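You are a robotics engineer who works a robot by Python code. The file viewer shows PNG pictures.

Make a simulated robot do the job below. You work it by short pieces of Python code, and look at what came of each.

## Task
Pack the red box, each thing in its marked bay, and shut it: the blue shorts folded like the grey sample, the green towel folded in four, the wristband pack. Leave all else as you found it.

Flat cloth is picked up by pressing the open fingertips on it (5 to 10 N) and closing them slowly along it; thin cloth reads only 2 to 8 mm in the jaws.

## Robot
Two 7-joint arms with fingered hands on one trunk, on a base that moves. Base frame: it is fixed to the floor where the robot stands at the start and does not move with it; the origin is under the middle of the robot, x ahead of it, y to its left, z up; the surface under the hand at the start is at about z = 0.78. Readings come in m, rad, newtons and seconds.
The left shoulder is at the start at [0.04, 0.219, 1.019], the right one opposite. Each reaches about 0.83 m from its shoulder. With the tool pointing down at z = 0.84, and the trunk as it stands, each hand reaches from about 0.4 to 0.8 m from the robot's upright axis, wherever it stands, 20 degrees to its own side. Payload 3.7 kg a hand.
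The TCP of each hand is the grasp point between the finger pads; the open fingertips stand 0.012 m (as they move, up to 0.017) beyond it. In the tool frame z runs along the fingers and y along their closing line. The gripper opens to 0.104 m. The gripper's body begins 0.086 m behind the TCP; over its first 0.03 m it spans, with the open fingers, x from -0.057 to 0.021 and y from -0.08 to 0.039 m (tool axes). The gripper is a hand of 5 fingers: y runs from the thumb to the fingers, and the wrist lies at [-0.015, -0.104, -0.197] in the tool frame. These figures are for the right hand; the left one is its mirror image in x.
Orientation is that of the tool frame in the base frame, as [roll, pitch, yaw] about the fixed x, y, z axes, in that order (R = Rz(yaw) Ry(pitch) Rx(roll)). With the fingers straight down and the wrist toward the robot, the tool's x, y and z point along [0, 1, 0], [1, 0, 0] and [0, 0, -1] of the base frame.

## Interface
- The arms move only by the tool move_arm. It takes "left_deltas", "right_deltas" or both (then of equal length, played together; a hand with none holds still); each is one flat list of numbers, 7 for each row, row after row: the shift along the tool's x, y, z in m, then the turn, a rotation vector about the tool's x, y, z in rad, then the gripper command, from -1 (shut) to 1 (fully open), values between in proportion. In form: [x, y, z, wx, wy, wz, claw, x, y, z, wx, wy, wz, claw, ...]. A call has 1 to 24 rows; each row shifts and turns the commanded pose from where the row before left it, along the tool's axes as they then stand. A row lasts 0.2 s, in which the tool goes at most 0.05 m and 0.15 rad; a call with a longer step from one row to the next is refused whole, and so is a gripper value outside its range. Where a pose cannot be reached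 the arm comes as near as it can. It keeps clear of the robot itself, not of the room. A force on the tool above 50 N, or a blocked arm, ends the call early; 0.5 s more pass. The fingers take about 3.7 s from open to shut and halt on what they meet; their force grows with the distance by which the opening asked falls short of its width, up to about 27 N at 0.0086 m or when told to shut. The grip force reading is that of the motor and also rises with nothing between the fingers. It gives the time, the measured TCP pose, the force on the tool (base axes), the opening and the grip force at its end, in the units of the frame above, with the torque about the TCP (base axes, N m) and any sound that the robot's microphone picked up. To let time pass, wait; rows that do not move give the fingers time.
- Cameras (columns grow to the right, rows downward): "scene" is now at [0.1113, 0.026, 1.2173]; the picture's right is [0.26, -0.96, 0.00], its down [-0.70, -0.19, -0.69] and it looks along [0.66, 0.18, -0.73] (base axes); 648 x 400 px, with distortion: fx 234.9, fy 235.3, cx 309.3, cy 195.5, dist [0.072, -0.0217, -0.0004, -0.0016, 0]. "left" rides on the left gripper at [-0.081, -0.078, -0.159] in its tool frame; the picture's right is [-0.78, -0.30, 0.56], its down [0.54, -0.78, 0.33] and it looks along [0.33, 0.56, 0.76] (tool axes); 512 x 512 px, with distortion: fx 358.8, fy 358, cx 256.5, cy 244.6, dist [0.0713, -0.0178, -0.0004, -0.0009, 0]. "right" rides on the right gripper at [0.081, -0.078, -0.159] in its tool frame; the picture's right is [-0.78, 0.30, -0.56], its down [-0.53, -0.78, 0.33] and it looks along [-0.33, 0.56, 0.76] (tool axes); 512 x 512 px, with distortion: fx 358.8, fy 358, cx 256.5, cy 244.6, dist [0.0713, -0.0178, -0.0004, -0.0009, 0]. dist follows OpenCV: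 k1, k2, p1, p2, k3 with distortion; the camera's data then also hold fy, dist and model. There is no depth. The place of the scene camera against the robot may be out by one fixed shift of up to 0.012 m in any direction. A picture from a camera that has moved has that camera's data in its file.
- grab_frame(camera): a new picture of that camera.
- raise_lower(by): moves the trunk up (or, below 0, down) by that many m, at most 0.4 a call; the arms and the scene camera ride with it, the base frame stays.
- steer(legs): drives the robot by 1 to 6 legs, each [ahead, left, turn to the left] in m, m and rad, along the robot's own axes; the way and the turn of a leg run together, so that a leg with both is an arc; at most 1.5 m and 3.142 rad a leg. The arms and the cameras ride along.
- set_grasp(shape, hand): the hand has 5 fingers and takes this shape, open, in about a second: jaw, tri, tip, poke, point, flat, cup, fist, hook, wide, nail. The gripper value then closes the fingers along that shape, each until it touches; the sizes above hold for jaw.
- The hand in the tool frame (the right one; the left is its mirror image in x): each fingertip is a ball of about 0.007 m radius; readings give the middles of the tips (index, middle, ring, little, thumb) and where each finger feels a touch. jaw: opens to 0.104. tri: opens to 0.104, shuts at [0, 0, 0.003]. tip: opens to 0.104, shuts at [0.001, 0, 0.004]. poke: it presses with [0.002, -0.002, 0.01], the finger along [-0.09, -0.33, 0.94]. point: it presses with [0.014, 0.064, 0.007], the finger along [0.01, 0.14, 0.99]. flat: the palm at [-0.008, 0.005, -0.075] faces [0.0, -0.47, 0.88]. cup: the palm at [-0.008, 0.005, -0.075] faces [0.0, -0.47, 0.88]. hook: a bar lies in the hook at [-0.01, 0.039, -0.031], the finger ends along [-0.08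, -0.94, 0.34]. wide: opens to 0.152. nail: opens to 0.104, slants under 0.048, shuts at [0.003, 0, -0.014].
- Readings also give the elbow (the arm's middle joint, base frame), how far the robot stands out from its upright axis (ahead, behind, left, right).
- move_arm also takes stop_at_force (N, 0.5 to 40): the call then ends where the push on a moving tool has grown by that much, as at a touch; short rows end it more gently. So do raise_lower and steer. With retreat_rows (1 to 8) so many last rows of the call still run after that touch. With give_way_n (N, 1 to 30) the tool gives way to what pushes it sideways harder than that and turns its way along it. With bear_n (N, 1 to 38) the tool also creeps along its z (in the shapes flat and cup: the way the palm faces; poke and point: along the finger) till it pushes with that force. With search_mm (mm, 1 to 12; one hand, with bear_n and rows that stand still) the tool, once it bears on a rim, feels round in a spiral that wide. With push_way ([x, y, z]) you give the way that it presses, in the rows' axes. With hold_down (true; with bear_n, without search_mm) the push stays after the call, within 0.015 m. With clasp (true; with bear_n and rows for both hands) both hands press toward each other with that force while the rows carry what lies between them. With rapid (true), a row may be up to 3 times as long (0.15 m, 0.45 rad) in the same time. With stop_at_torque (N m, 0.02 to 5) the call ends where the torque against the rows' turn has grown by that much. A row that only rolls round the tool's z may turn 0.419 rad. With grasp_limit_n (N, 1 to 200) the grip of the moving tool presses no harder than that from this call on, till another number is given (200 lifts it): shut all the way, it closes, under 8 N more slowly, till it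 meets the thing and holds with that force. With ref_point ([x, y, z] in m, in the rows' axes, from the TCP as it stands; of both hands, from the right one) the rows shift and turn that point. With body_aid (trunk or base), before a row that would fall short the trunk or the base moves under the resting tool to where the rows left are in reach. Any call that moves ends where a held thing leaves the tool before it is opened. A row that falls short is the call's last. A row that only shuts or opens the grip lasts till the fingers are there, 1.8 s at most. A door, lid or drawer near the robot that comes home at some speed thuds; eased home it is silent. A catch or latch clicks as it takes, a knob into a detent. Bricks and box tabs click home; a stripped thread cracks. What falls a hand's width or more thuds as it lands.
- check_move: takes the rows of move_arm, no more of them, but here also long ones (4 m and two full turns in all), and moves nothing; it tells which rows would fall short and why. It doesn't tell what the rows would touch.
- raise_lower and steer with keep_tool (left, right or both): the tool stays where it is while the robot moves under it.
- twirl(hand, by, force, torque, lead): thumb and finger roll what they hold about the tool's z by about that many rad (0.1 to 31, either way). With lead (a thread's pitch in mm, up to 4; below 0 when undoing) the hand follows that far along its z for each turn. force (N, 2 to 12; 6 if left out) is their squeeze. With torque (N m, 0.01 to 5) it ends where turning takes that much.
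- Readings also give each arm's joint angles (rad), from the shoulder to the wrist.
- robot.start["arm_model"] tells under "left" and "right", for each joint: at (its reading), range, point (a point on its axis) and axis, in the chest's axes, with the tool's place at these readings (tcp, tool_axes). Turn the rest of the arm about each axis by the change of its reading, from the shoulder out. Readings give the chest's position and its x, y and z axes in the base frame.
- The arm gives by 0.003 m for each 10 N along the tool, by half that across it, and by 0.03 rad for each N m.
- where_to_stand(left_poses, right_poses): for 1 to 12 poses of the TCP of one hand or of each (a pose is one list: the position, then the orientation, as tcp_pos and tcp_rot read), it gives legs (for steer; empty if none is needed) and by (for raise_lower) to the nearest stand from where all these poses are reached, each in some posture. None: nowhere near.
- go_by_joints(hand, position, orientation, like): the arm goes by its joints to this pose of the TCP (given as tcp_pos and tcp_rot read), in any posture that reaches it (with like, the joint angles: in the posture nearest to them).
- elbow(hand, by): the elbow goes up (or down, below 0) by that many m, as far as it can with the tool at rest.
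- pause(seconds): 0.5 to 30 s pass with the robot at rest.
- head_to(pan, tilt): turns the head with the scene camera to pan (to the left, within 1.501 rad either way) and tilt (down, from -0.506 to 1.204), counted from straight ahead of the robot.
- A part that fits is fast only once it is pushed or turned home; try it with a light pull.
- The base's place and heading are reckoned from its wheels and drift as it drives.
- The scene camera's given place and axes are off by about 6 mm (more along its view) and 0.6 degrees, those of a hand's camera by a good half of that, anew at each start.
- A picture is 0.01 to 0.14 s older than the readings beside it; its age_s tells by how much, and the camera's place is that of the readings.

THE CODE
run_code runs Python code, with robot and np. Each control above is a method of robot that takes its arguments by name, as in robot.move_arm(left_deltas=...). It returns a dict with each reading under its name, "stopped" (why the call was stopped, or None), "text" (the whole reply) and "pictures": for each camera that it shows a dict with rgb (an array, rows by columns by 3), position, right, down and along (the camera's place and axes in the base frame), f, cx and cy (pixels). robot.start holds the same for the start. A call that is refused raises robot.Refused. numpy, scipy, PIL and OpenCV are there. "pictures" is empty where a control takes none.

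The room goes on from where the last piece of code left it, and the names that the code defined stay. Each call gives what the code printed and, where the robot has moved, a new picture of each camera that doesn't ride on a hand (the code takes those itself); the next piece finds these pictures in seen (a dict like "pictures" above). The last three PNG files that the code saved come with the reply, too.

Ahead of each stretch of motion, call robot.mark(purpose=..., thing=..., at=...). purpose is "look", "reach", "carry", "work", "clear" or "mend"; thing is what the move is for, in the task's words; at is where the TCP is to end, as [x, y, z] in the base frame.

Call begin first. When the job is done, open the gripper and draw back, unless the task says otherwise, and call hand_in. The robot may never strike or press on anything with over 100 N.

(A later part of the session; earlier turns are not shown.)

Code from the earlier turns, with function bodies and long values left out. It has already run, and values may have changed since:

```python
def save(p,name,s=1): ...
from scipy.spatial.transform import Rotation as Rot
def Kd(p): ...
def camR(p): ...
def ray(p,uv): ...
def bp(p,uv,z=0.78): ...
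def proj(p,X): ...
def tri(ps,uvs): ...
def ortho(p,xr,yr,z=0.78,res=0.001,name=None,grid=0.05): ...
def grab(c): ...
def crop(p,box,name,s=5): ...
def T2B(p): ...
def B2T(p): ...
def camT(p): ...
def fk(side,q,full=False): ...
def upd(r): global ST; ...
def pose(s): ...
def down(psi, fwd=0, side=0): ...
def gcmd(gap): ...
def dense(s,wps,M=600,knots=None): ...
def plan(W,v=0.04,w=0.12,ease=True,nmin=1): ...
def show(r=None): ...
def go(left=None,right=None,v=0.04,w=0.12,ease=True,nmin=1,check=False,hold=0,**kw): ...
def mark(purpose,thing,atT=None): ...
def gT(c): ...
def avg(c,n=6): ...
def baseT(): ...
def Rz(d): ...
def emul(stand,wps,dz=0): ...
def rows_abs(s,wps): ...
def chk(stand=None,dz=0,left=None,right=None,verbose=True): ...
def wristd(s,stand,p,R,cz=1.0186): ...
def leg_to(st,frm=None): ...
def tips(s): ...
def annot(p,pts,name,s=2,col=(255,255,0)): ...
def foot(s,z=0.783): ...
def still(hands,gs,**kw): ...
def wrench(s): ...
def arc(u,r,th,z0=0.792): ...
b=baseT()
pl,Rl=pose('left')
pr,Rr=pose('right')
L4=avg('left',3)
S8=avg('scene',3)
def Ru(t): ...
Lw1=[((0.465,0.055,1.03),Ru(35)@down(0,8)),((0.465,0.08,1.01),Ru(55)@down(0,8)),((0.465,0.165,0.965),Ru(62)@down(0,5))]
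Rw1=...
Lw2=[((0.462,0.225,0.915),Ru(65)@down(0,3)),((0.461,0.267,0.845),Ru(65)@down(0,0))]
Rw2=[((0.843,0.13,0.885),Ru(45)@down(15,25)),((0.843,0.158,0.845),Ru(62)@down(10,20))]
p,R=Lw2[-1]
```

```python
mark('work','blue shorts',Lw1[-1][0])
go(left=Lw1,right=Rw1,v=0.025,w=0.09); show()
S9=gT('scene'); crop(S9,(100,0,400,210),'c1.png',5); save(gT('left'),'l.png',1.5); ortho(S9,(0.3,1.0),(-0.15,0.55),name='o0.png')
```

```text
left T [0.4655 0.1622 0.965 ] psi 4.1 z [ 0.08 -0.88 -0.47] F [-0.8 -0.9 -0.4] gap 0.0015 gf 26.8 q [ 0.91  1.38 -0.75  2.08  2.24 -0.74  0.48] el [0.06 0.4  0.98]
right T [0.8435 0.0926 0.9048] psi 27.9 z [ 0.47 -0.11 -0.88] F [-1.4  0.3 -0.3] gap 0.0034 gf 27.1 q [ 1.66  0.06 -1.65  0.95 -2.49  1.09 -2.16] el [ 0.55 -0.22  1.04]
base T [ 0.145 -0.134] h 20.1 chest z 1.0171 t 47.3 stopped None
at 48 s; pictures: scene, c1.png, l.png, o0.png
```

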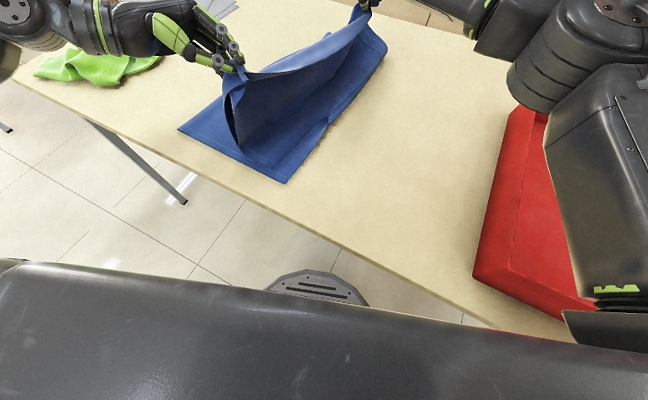

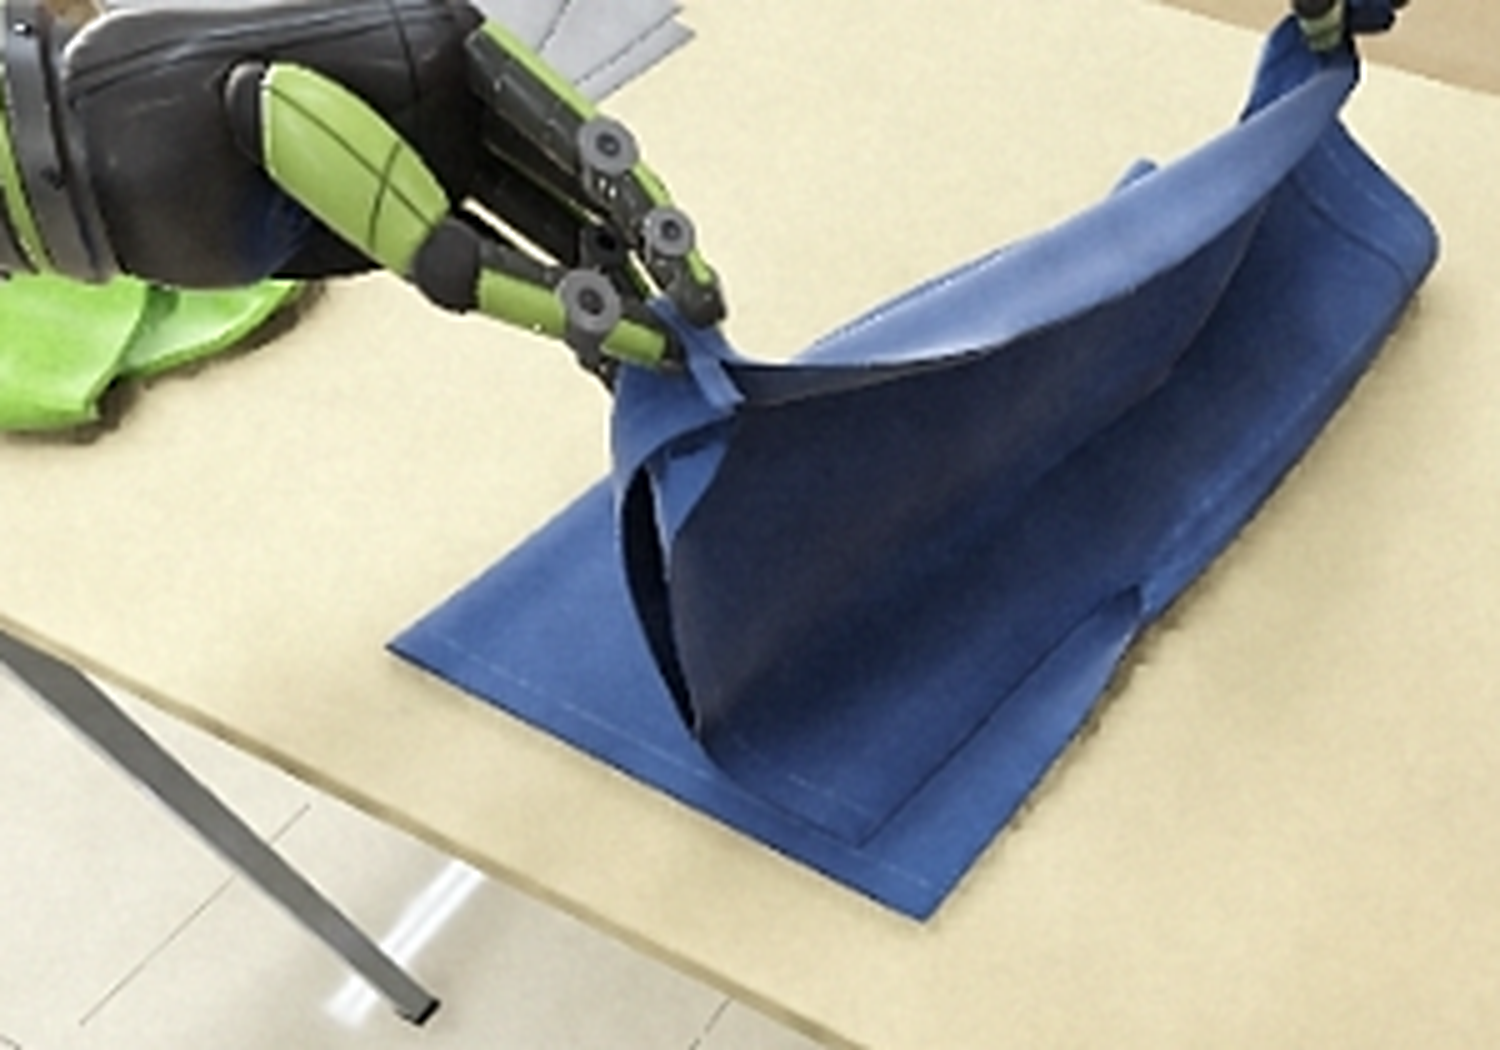

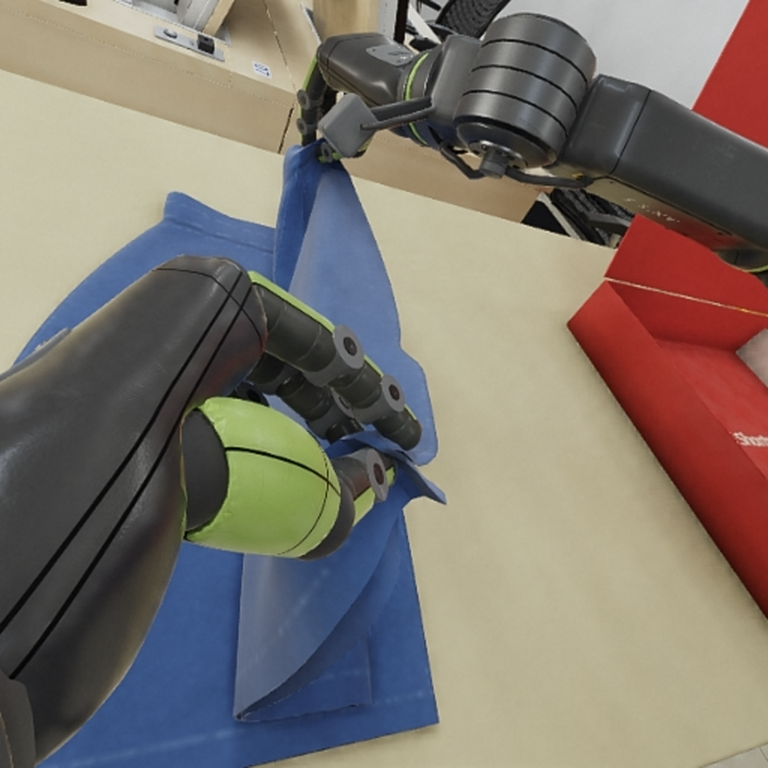

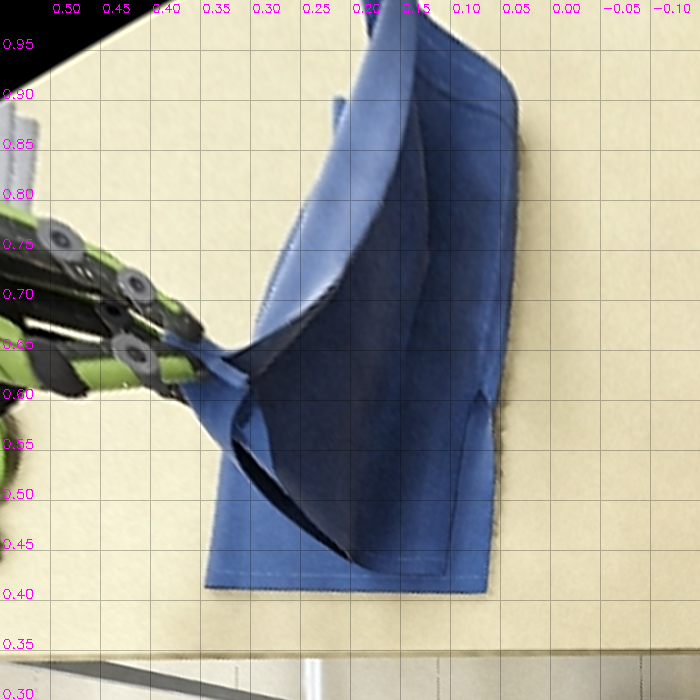

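```python
Lw=[((0.46,0.09,1.02),Ru(60)@down(0,8)),((0.457,0.012,1.045),Ru(58)@down(0,8))]
Rw=[((0.838,0.065,0.912),Ru(18)@down(20,30)),((0.836,0.03,0.915),Ru(18)@down(20,30))]
r=go(left=Lw,right=Rw,check=True)
if 'every row' in r['text']:
    mark('mend','blue shorts',Lw[-1][0])
    go(left=Lw,right=Rw,v=0.025); show()
    S9=gT('scene'); L5=gT('left'); crop(S9,(100,0,400,210),'c1.png',5); save(L5,'l.png',2); ortho(S9,(0.3,1.0),(-0.15,0.55),name='o0.png')
```

```text
6 rows; every row is in reach
left fingertips at the last pose, as now bent (base frame): [[0.453, 0.108, 1.052], [0.456, 0.12, 1.033], [0.443, 0.128, 1.023], [0.439, 0.145, 1.017], [0.443, 0.115, 1.042]]
right fingertips at the last pose, as now bent (base frame): [[0.814, 0.228, 0.913], [0.824, 0.211, 0.919], [0.828, 0.194, 0.924], [0.83, 0.183, 0.94], [0.805, 0.215, 0.912]]
left T [0.458  0.0121 1.0456] psi 7.1 z [ 0.14 -0.84 -0.52] F [ 1.1 -0.8 -1.6] gap 0.0015 gf 26.9 q [ 1.42  1.03 -0.89  2.4   1.5  -0.88  1.6 ] el [0.18 0.39 1.  ]
right T [0.8358 0.0297 0.9153] psi 28.4 z [ 0.47 -0.11 -0.88] F [-2.2  0.1  0.5] gap 0.0034 gf 26.9 q [ 1.7   0.29 -1.65  1.26 -2.48  1.16 -2.13] el [ 0.57 -0.29  1.05]
base T [ 0.145 -0.134] h 20.1 chest z 1.0157 t 49.8 stopped None
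at 50 s; pictures: scene, c1.png, l.png, o0.png
```

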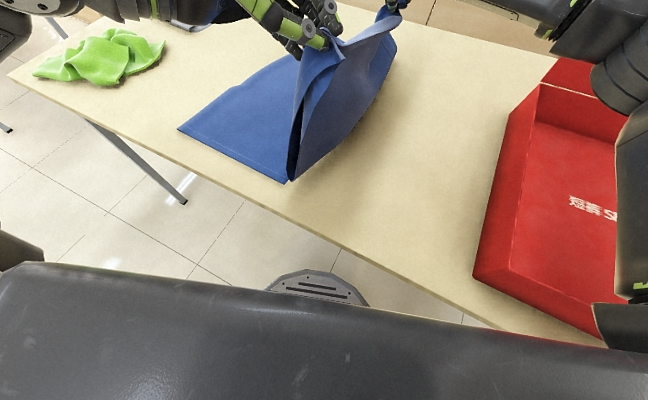

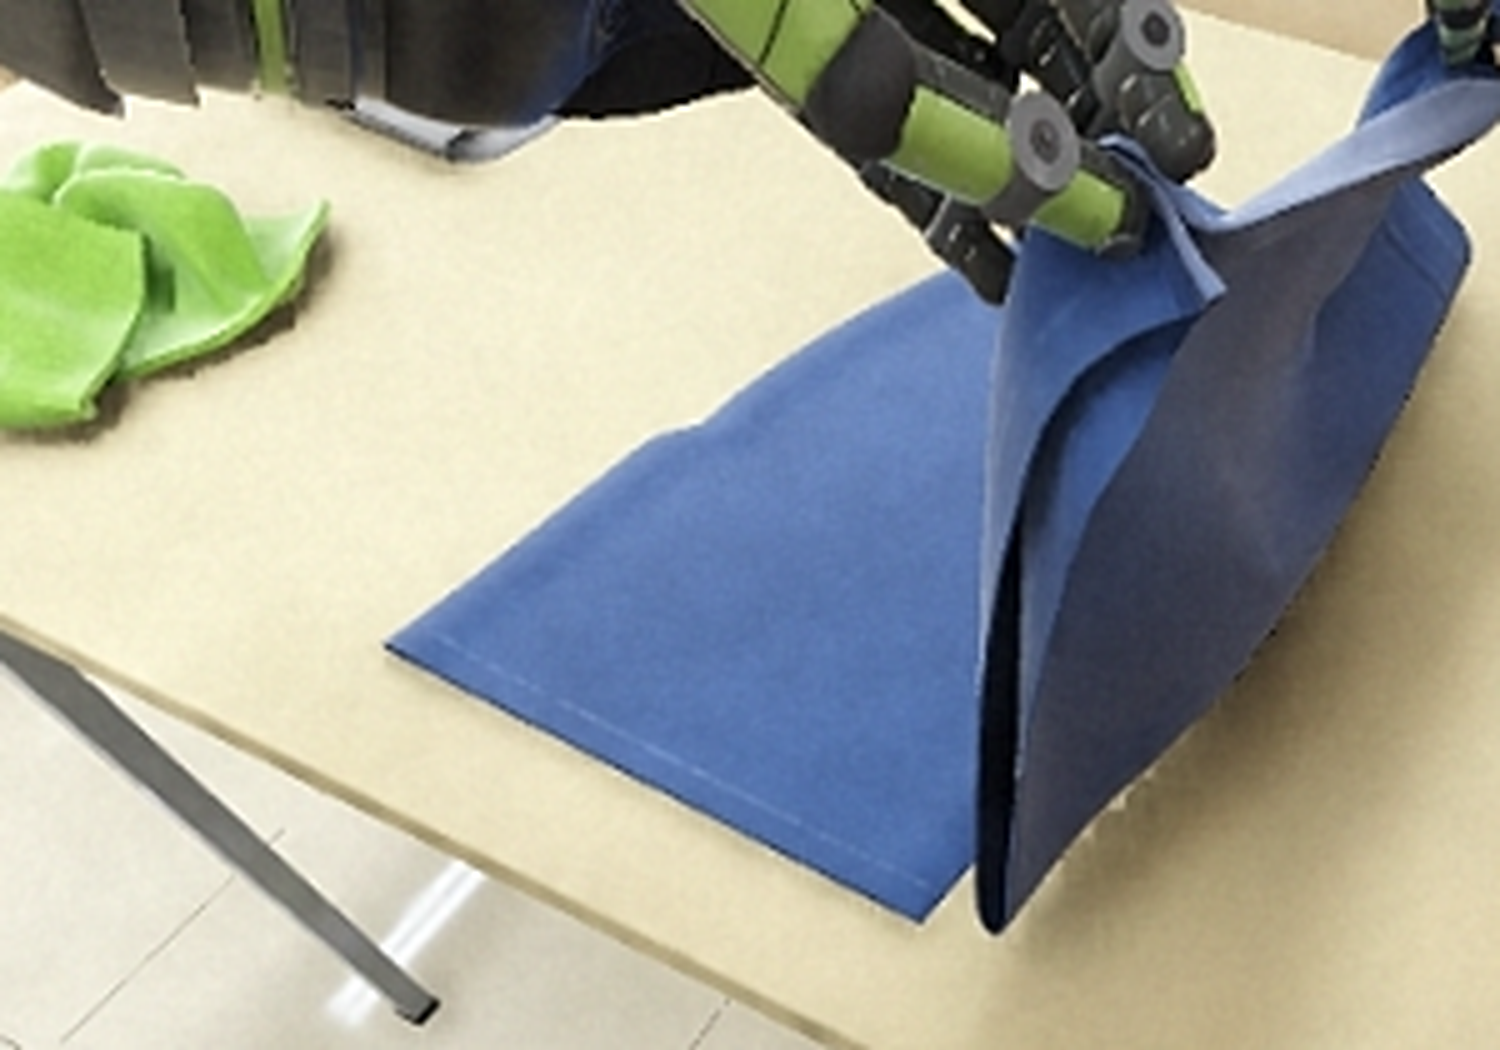

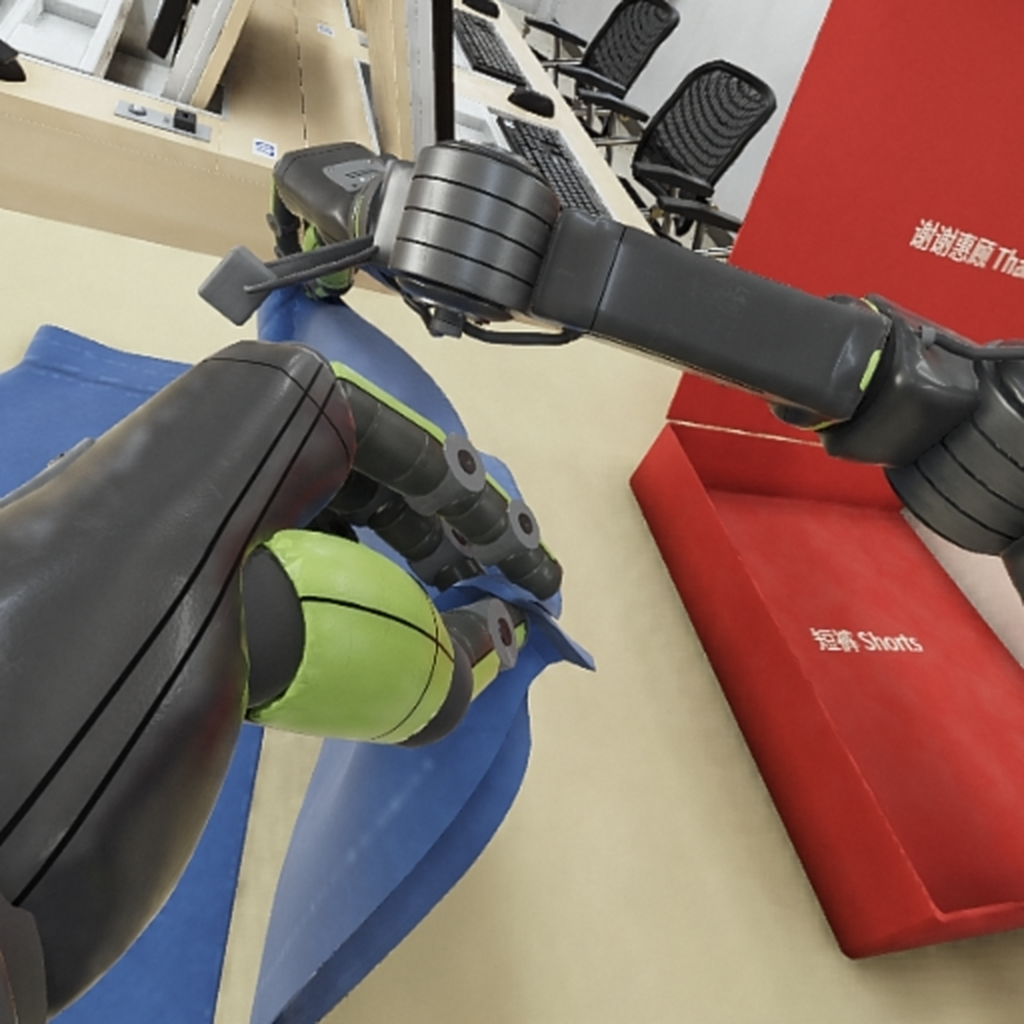

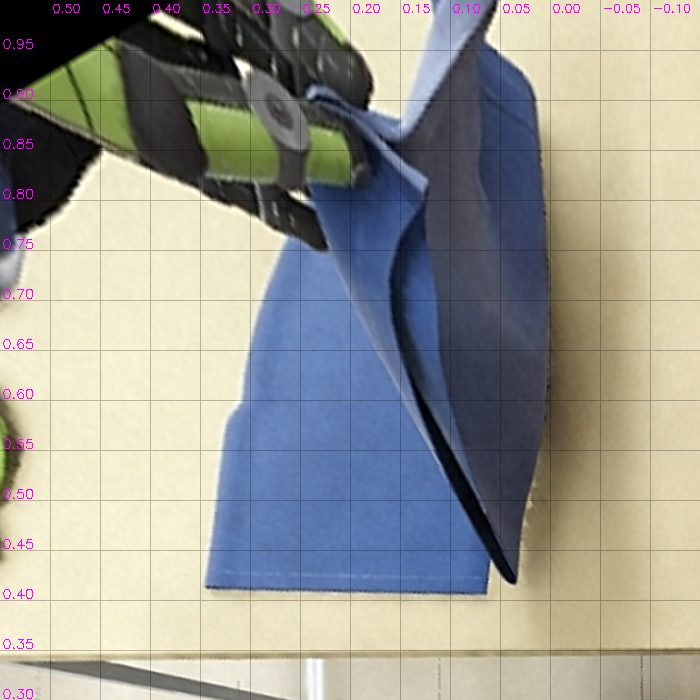

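```python
Lw=[((0.456,0.045,1.042),Ru(60)@down(0,8)),((0.455,0.10,1.0),Ru(62)@down(0,6)),((0.455,0.16,0.95),Ru(63)@down(0,5))]
Rw=[((0.836,0.045,0.912),Ru(18)@down(20,30)),((0.836,0.065,0.903),Ru(19)@down(20,30)),((0.836,0.09,0.89),Ru(20)@down(20,30))]
mark('work','blue shorts',Lw[-1][0])
go(left=Lw,right=Rw,v=0.022); show()
S9=gT('scene'); L5=gT('left'); crop(S9,(100,0,400,210),'c1.png',5); save(L5,'l.png',1.5); ortho(S9,(0.3,1.0),(-0.15,0.55),name='o0.png')
```

```text
left T [0.4547 0.1605 0.9501] psi 4.5 z [ 0.09 -0.89 -0.45] F [-0.4 -1.2 -0.6] gap 0.0015 gf 27.3 q [ 0.85  1.43 -0.76  2.12  2.33 -0.67  0.39] el [0.05 0.4  0.99]
right T [0.8358 0.09   0.8903] psi 29.1 z [ 0.47 -0.13 -0.87] F [-1.4  0.1 -0.2] gap 0.0034 gf 26.8 q [ 1.65  0.07 -1.68  0.99 -2.49  1.12 -2.15] el [ 0.56 -0.22  1.04]
base T [ 0.145 -0.134] h 20.1 chest z 1.016 t 52.7 stopped None
at 53 s; pictures: scene, c1.png, l.png, o0.png
```

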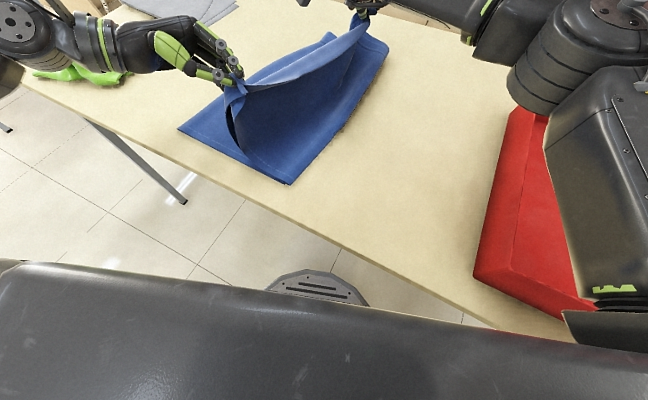

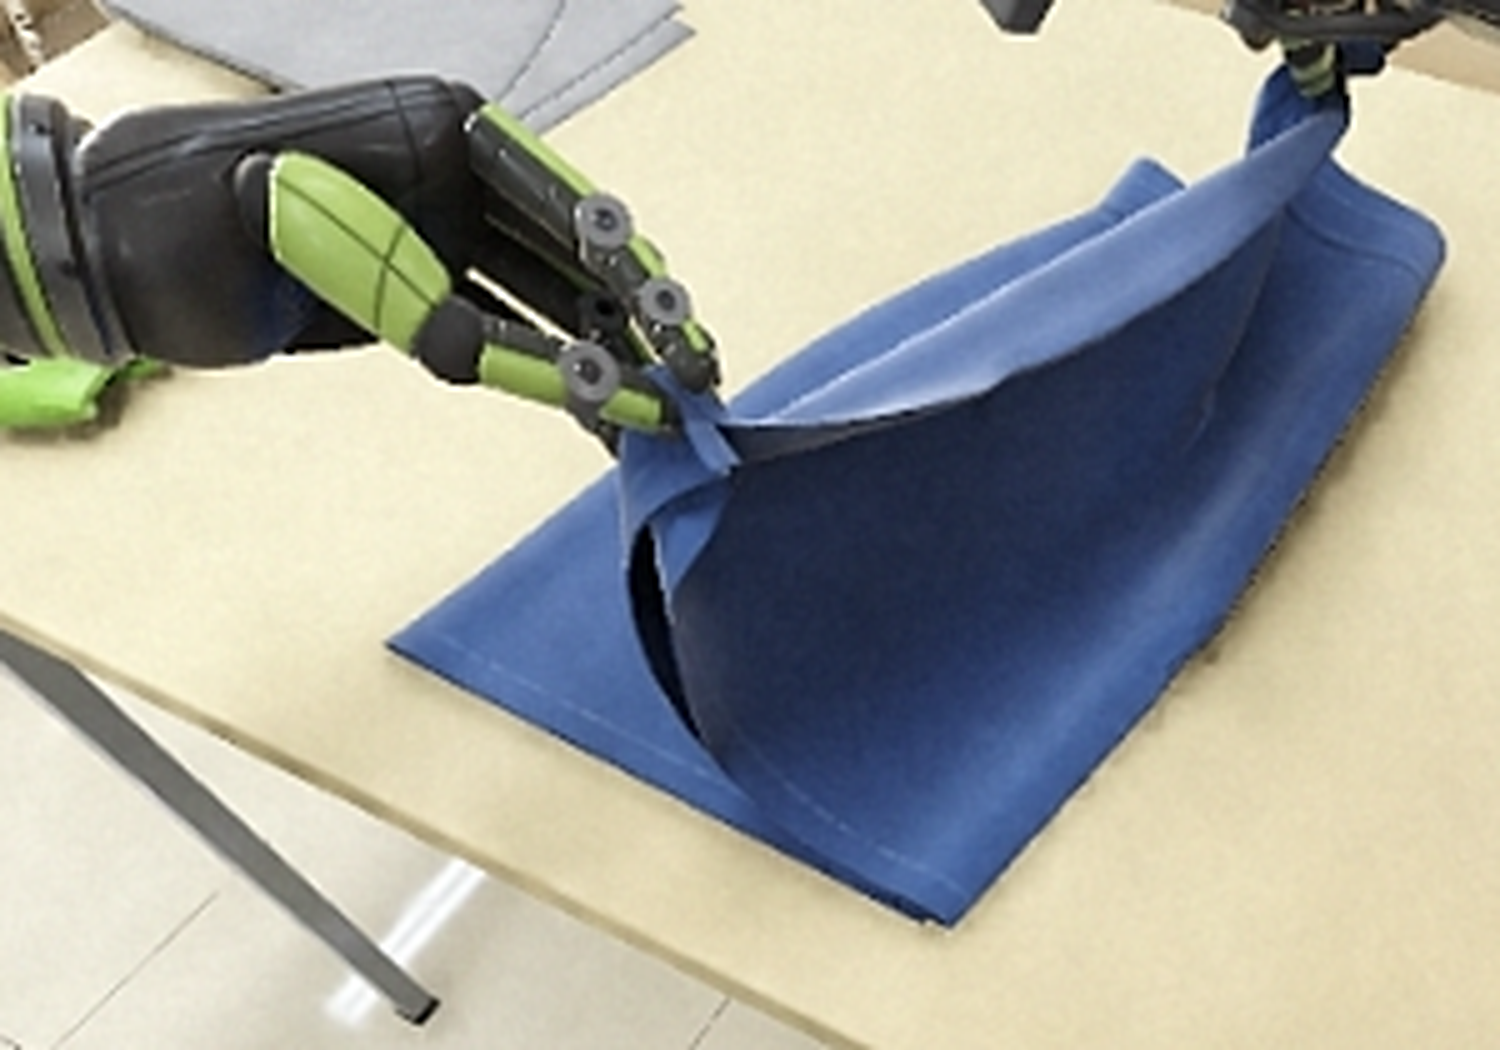

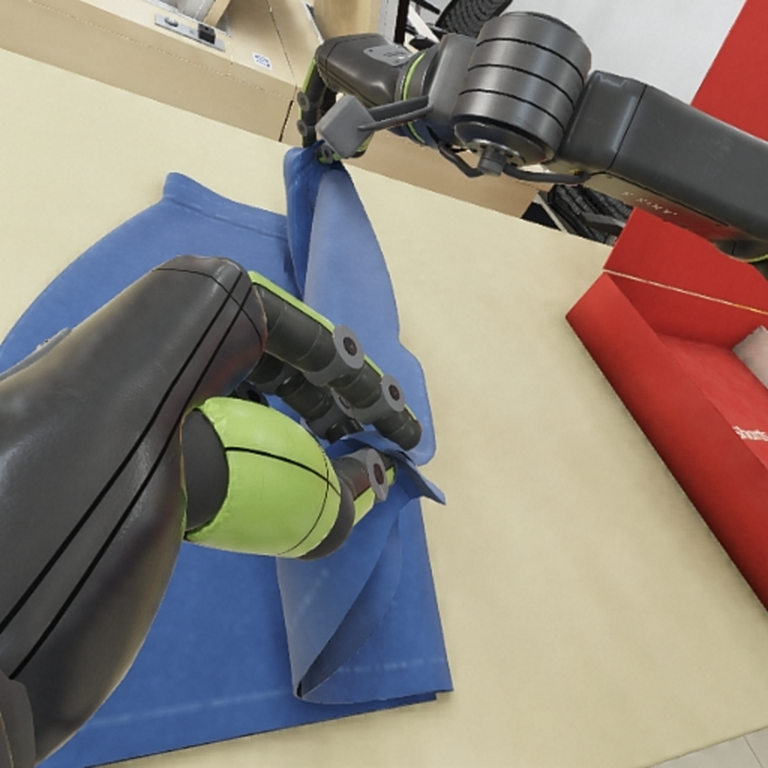

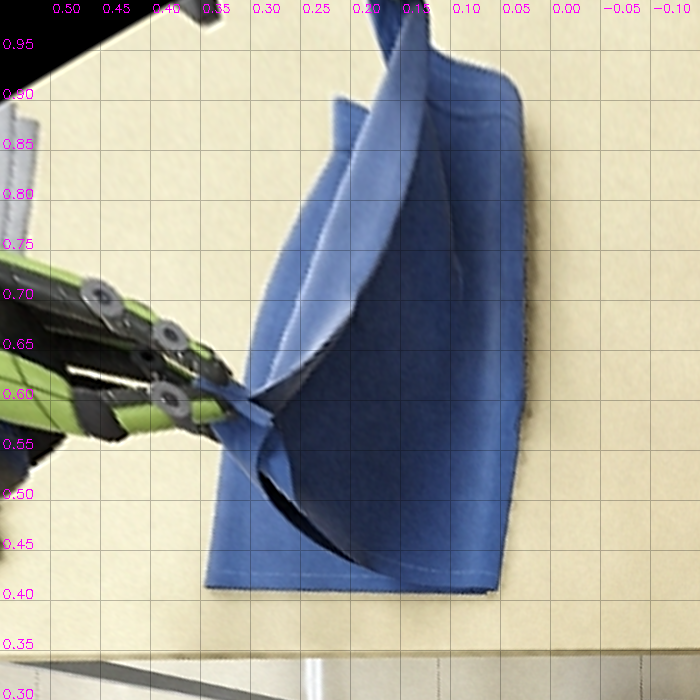

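```python
mark('work','blue shorts',pose('left')[0])
upd(robot.steer(legs=[leg_to((0.11,0.19,18))],keep_tool='both')); show()
Lw2=[((0.455,0.22,0.905),Ru(66)@down(0,3)),((0.455,0.268,0.85),Ru(68)@down(0,0))]
Rw2=[((0.838,0.128,0.88),Ru(48)@down(12,24)),((0.842,0.16,0.85),Ru(66)@down(5,18))]
go(left=Lw2,right=Rw2,check=True)
p,R=Rw2[-1]; print('cam R',p+R@[0.081,-0.078,-0.159],wristd('right',baseT(),p,R)); p,R=Lw2[-1]; print('L little',p+R@[0.05,0.01,-0.012],p+R@[0.058,0.03,-0.09])
S9=gT('scene'); save(S9,'s.png',2); ortho(S9,(0.3,1.0),(-0.15,0.55),name='o0.png')
```

```text
left T [0.4524 0.1586 0.9499] psi 3.9 z [ 0.08 -0.89 -0.46] F [-0.6 -0.8 -0.5] gap 0.0015 gf 26.7 q [ 1.13  0.4  -1.14  2.38  0.62 -1.09  2.01] el [0.3 0.6 0.9]
right T [0.8336 0.0877 0.8896] psi 28.6 z [ 0.47 -0.14 -0.87] F [-1.1 -0.1 -0.4] gap 0.0034 gf 27.1 q [ 1.68  0.94 -1.69  1.61 -2.45  0.89 -2.35] el [ 0.48 -0.18  1.04]
base T [0.104 0.191] h 17.7 chest z 1.0168 t 60.1 stopped None
10 rows; every row is in reach
left fingertips at the last pose, as now bent (base frame): [[0.392, 0.358, 0.857], [0.396, 0.367, 0.836], [0.385, 0.374, 0.825], [0.383, 0.391, 0.815], [0.383, 0.366, 0.845]]
right fingertips at the last pose, as now bent (base frame): [[0.796, 0.35, 0.84], [0.799, 0.342, 0.859], [0.795, 0.335, 0.876], [0.792, 0.34, 0.894], [0.783, 0.343, 0.846]]
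cam R [0.71209353 0.30457383 0.83780511] (np.float64(0.565), array([ 0.58, -0.08,  0.94]))
L little [0.465      0.29785654 0.80813609] [0.485      0.37317373 0.82993793]
at 60 s; pictures: scene, s.png, o0.png
```

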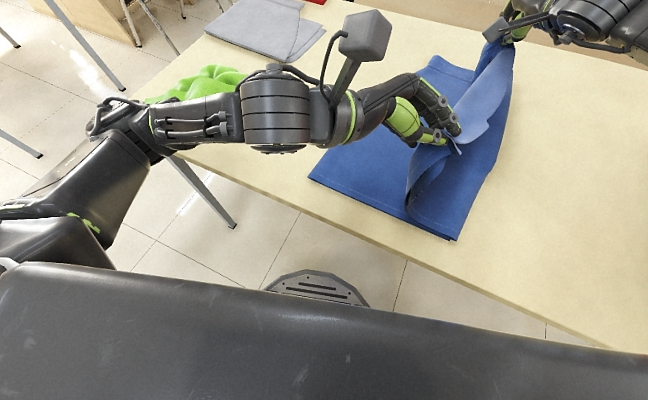

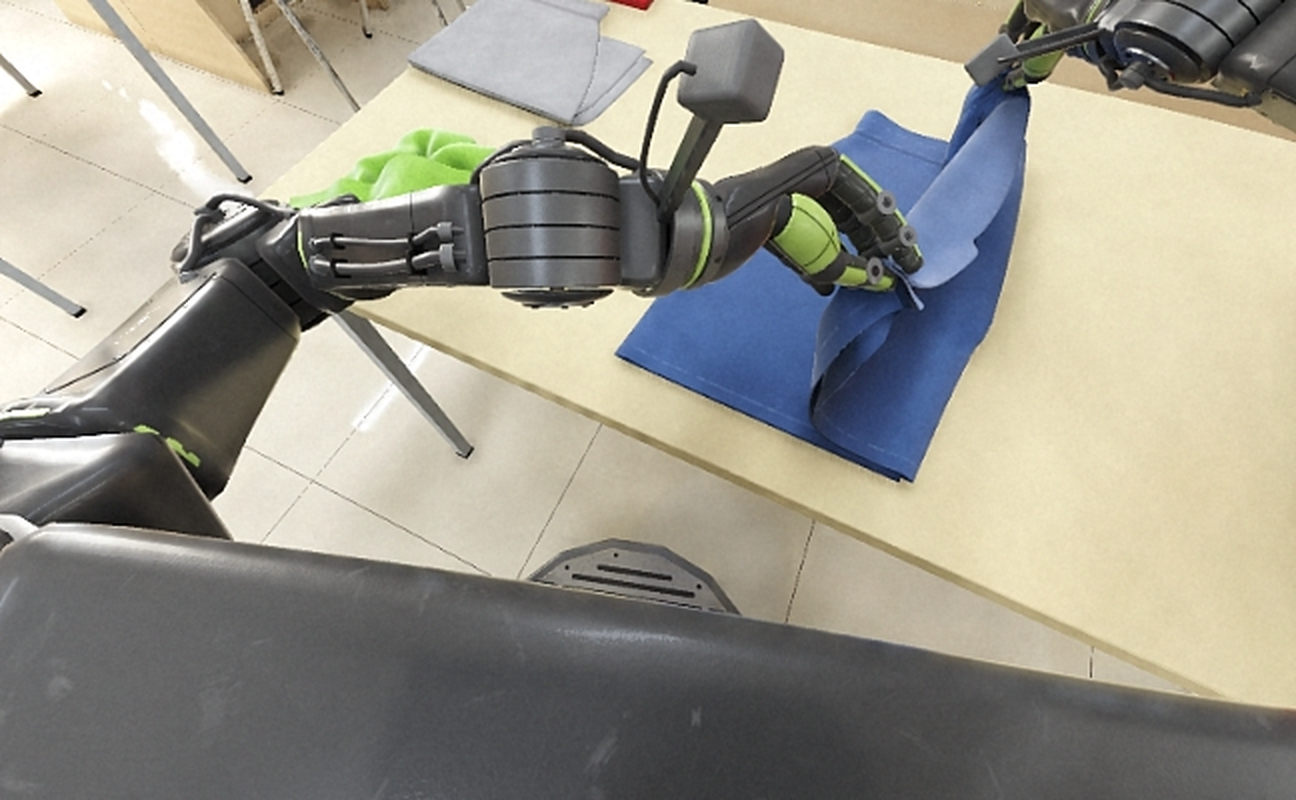

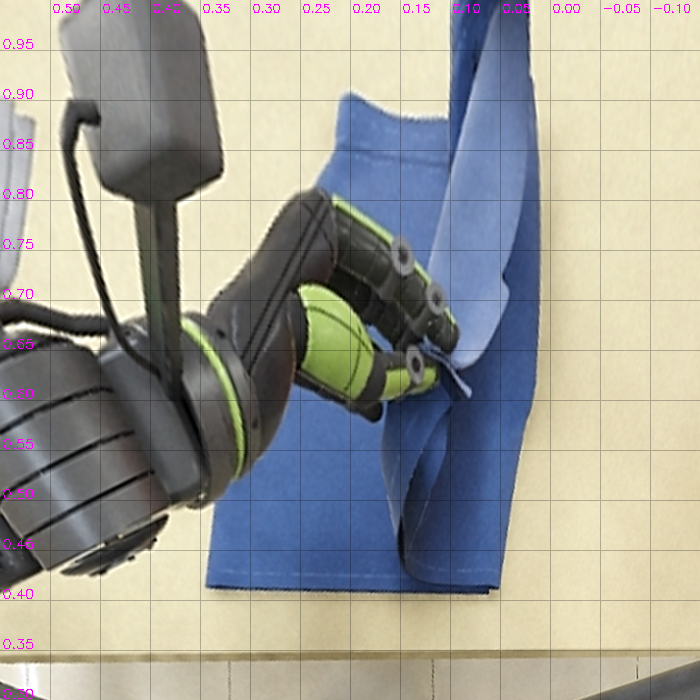

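```python
Lw2=[((0.453,0.21,0.915),Ru(68)@down(0,3)),((0.453,0.255,0.87),Ru(75)@down(0,0))]
Rw2=[((0.836,0.12,0.885),Ru(48)@down(12,24)),((0.84,0.148,0.868),Ru(72)@down(5,18))]
r=go(left=Lw2,right=Rw2,check=True)
p,R=Rw2[-1]; print('cam R',p+R@[0.081,-0.078,-0.159],wristd('right',baseT(),p,R))
if 'every row' in r['text']:
    mark('work','blue shorts',Lw2[-1][0])
    go(left=Lw2,right=Rw2,v=0.022,w=0.1); show()
    S9=gT('scene'); crop(S9,(280,0,580,260),'c1.png',4); save(gT('left'),'l.png',1.7); save(gT('right'),'r.png',1.7)
```

```text
11 rows; every row is in reach
left fingertips at the last pose, as now bent (base frame): [[0.393, 0.346, 0.878], [0.398, 0.352, 0.856], [0.386, 0.358, 0.844], [0.385, 0.374, 0.832], [0.384, 0.352, 0.865]]
right fingertips at the last pose, as now bent (base frame): [[0.797, 0.337, 0.858], [0.799, 0.331, 0.877], [0.795, 0.325, 0.894], [0.791, 0.333, 0.912], [0.783, 0.33, 0.864]]
cam R [0.71009353 0.29050713 0.84075983] (np.float64(0.561), array([ 0.58, -0.08,  0.94]))
left T [0.4528 0.2567 0.8702] psi 0.2 z [ 0.   -0.97 -0.25] F [ 1.6 -2.  -0.5] gap 0.0015 gf 26.8 q [ 0.87  0.87 -1.23  2.27  0.86 -0.32  1.66] el [0.17 0.68 0.88]
right T [0.8384 0.1506 0.8692] psi 18.6 z [ 0.31 -0.9  -0.32] F [-3.4  0.8 -0.1] gap 0.0032 gf 27.0 q [ 1.66  0.17 -2.06  0.98 -2.54  1.53 -2.59] el [0.52 0.06 1.04]
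base T [0.104 0.191] h 17.7 chest z 1.0169 t 63.2 stopped None
at 64 s; pictures: scene, c1.png, l.png, r.png
```

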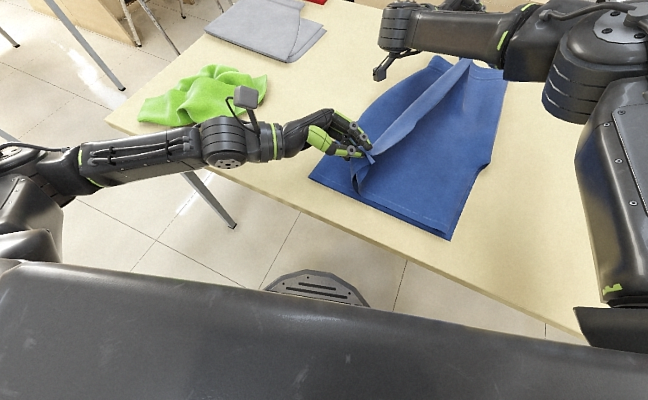

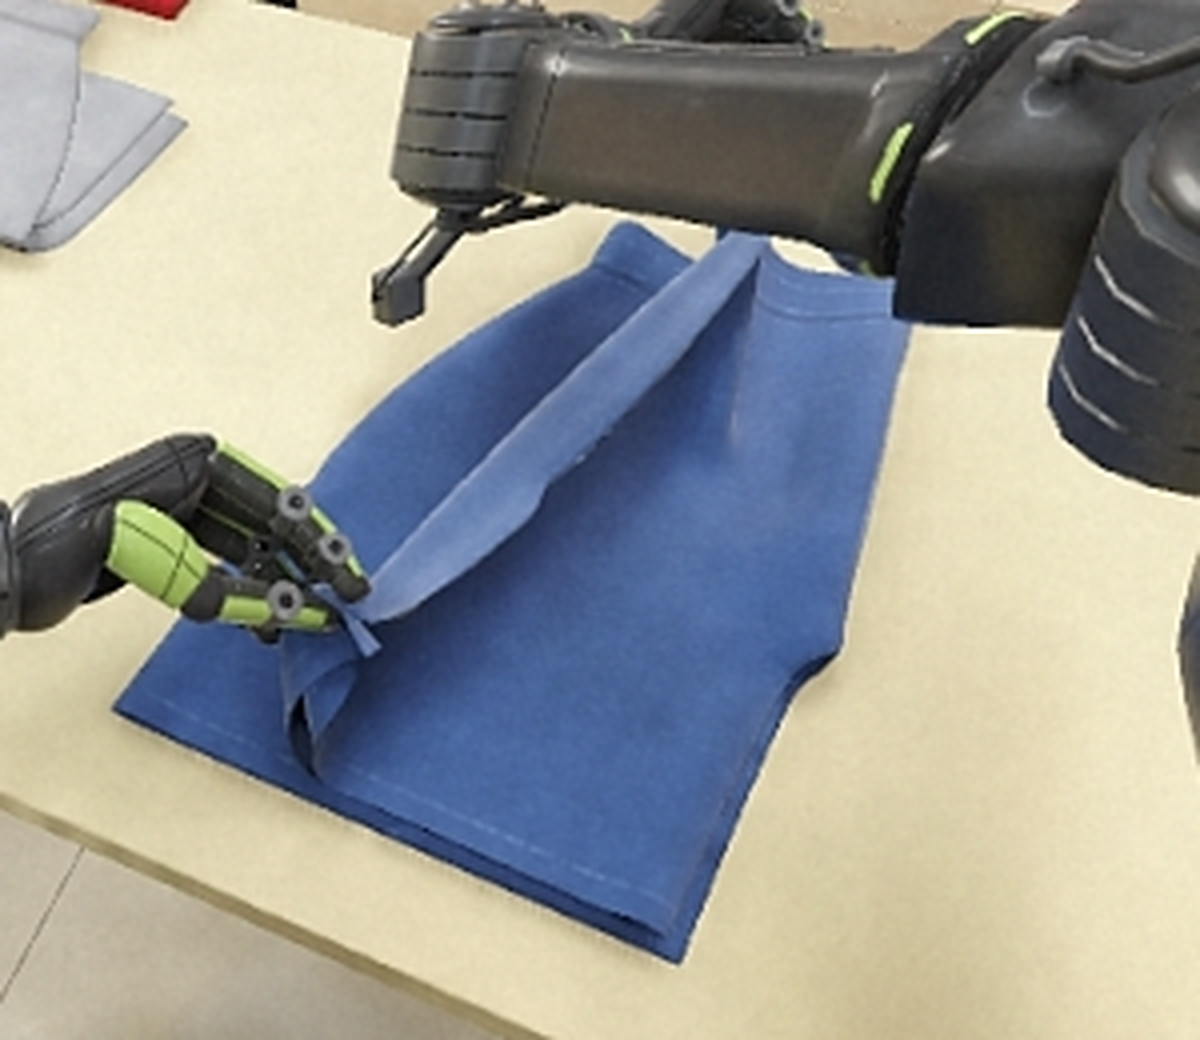

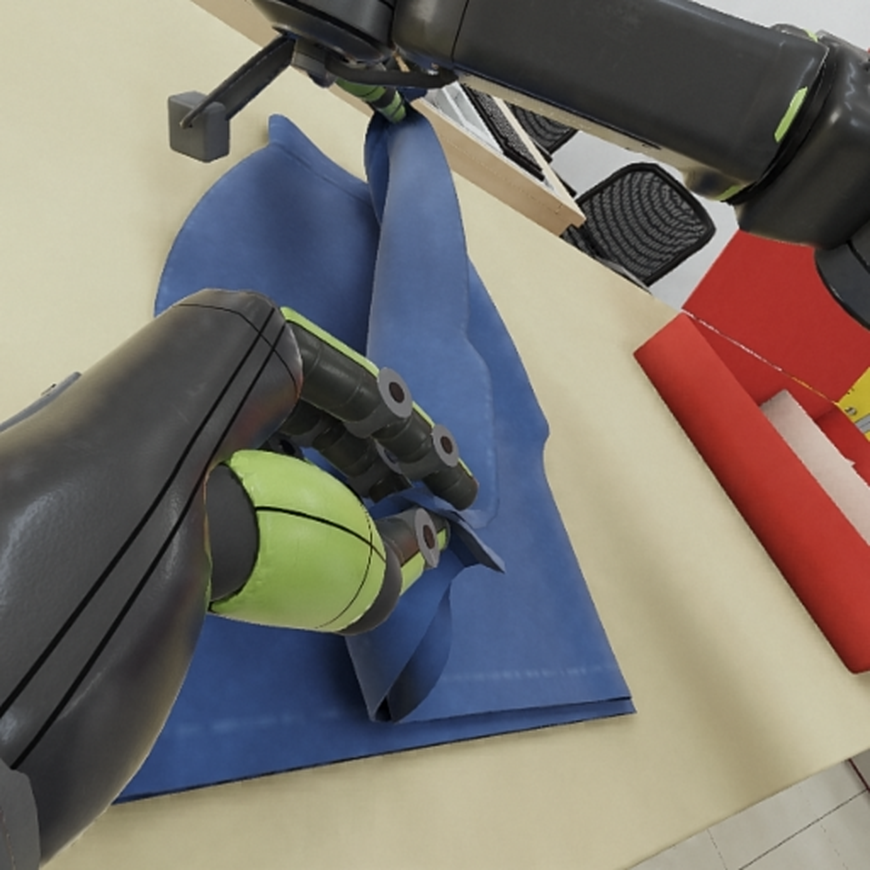

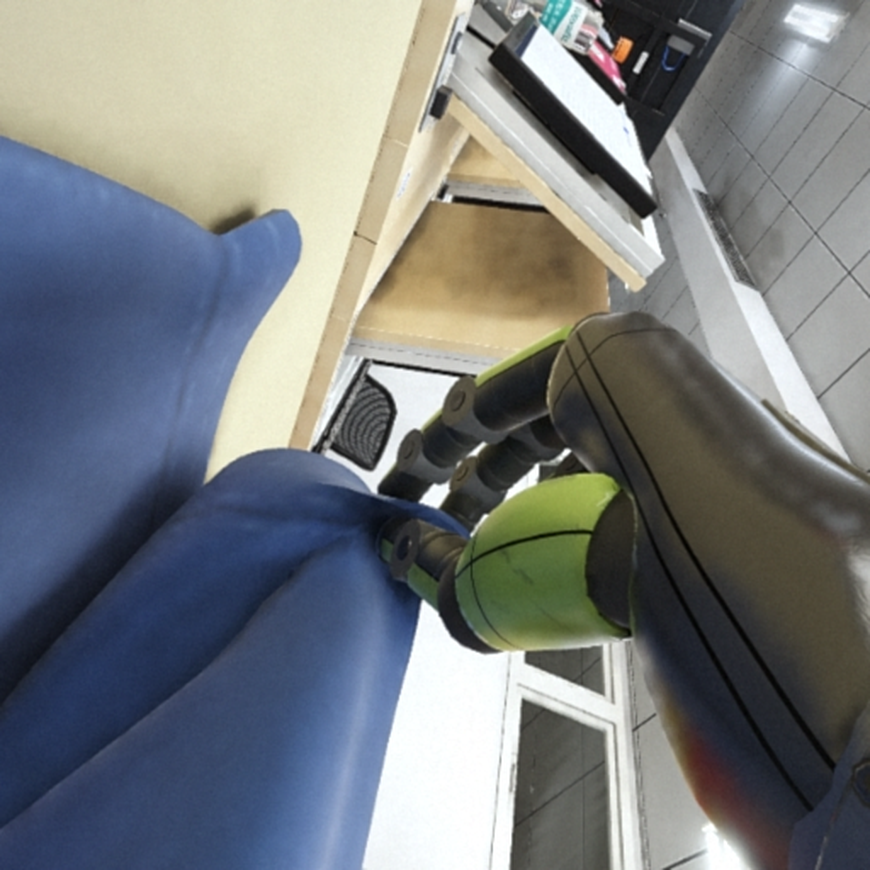

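```python
Lw2=[((0.447,0.274,0.85),Ru(82)@down(0,0))]
Rw2=[((0.822,0.16,0.857),Ru(78)@down(5,18))]
r=go(left=Lw2,right=Rw2,check=True)
p,R=Rw2[-1]; print('cam R',p+R@[0.081,-0.078,-0.159],wristd('right',baseT(),p,R)); p,R=Lw2[-1]; print('L little',p+R@[0.05,0.01,-0.012],p+R@[0.058,0.03,-0.09],p+R@[0.015,-0.104,-0.197])
if 'every row' in r['text']:
    mark('work','blue shorts',Lw2[-1][0])
    go(left=Lw2,right=Rw2,v=0.012,w=0.05); show()
    S9=gT('scene'); crop(S9,(280,0,580,260),'c1.png',4); save(gT('left'),'l.png',1.7); ortho(S9,(0.3,1.0),(-0.15,0.55),name='o0.png')
```

```text
1 rows; every row is in reach
left fingertips at the last pose, as now bent (base frame): [[0.383, 0.363, 0.858], [0.388, 0.366, 0.836], [0.379, 0.37, 0.823], [0.376, 0.385, 0.81], [0.375, 0.367, 0.845]]
right fingertips at the last pose, as now bent (base frame): [[0.778, 0.341, 0.845], [0.78, 0.337, 0.866], [0.776, 0.334, 0.883], [0.773, 0.342, 0.899], [0.765, 0.335, 0.852]]
cam R [0.69209353 0.29887909 0.81501301] (np.float64(0.56), array([ 0.57, -0.06,  0.92]))
L little [0.457      0.29284187 0.80215667] [0.477      0.37119617 0.80509003] [0.343      0.47117041 0.86256308]
left T [0.4468 0.2742 0.8499] psi -0.1 z [-0.   -0.99 -0.14] F [-0.1 -2.  -0.2] gap 0.0015 gf 27.3 q [ 0.88  0.94 -1.37  2.2   0.95 -0.05  1.57] el [0.15 0.69 0.89]
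right T [0.8234 0.1592 0.8564] psi 18.6 z [ 0.31 -0.93 -0.22] F [-0.7  0.4  0. ] gap 0.0032 gf 26.6 q [ 1.63  0.12 -2.11  0.98 -2.56  1.59 -2.61] el [0.52 0.07 1.03]
base T [0.105 0.191] h 17.7 chest z 1.0169 t 64.7 stopped None
at 65 s; pictures: scene, c1.png, l.png, o0.png
```

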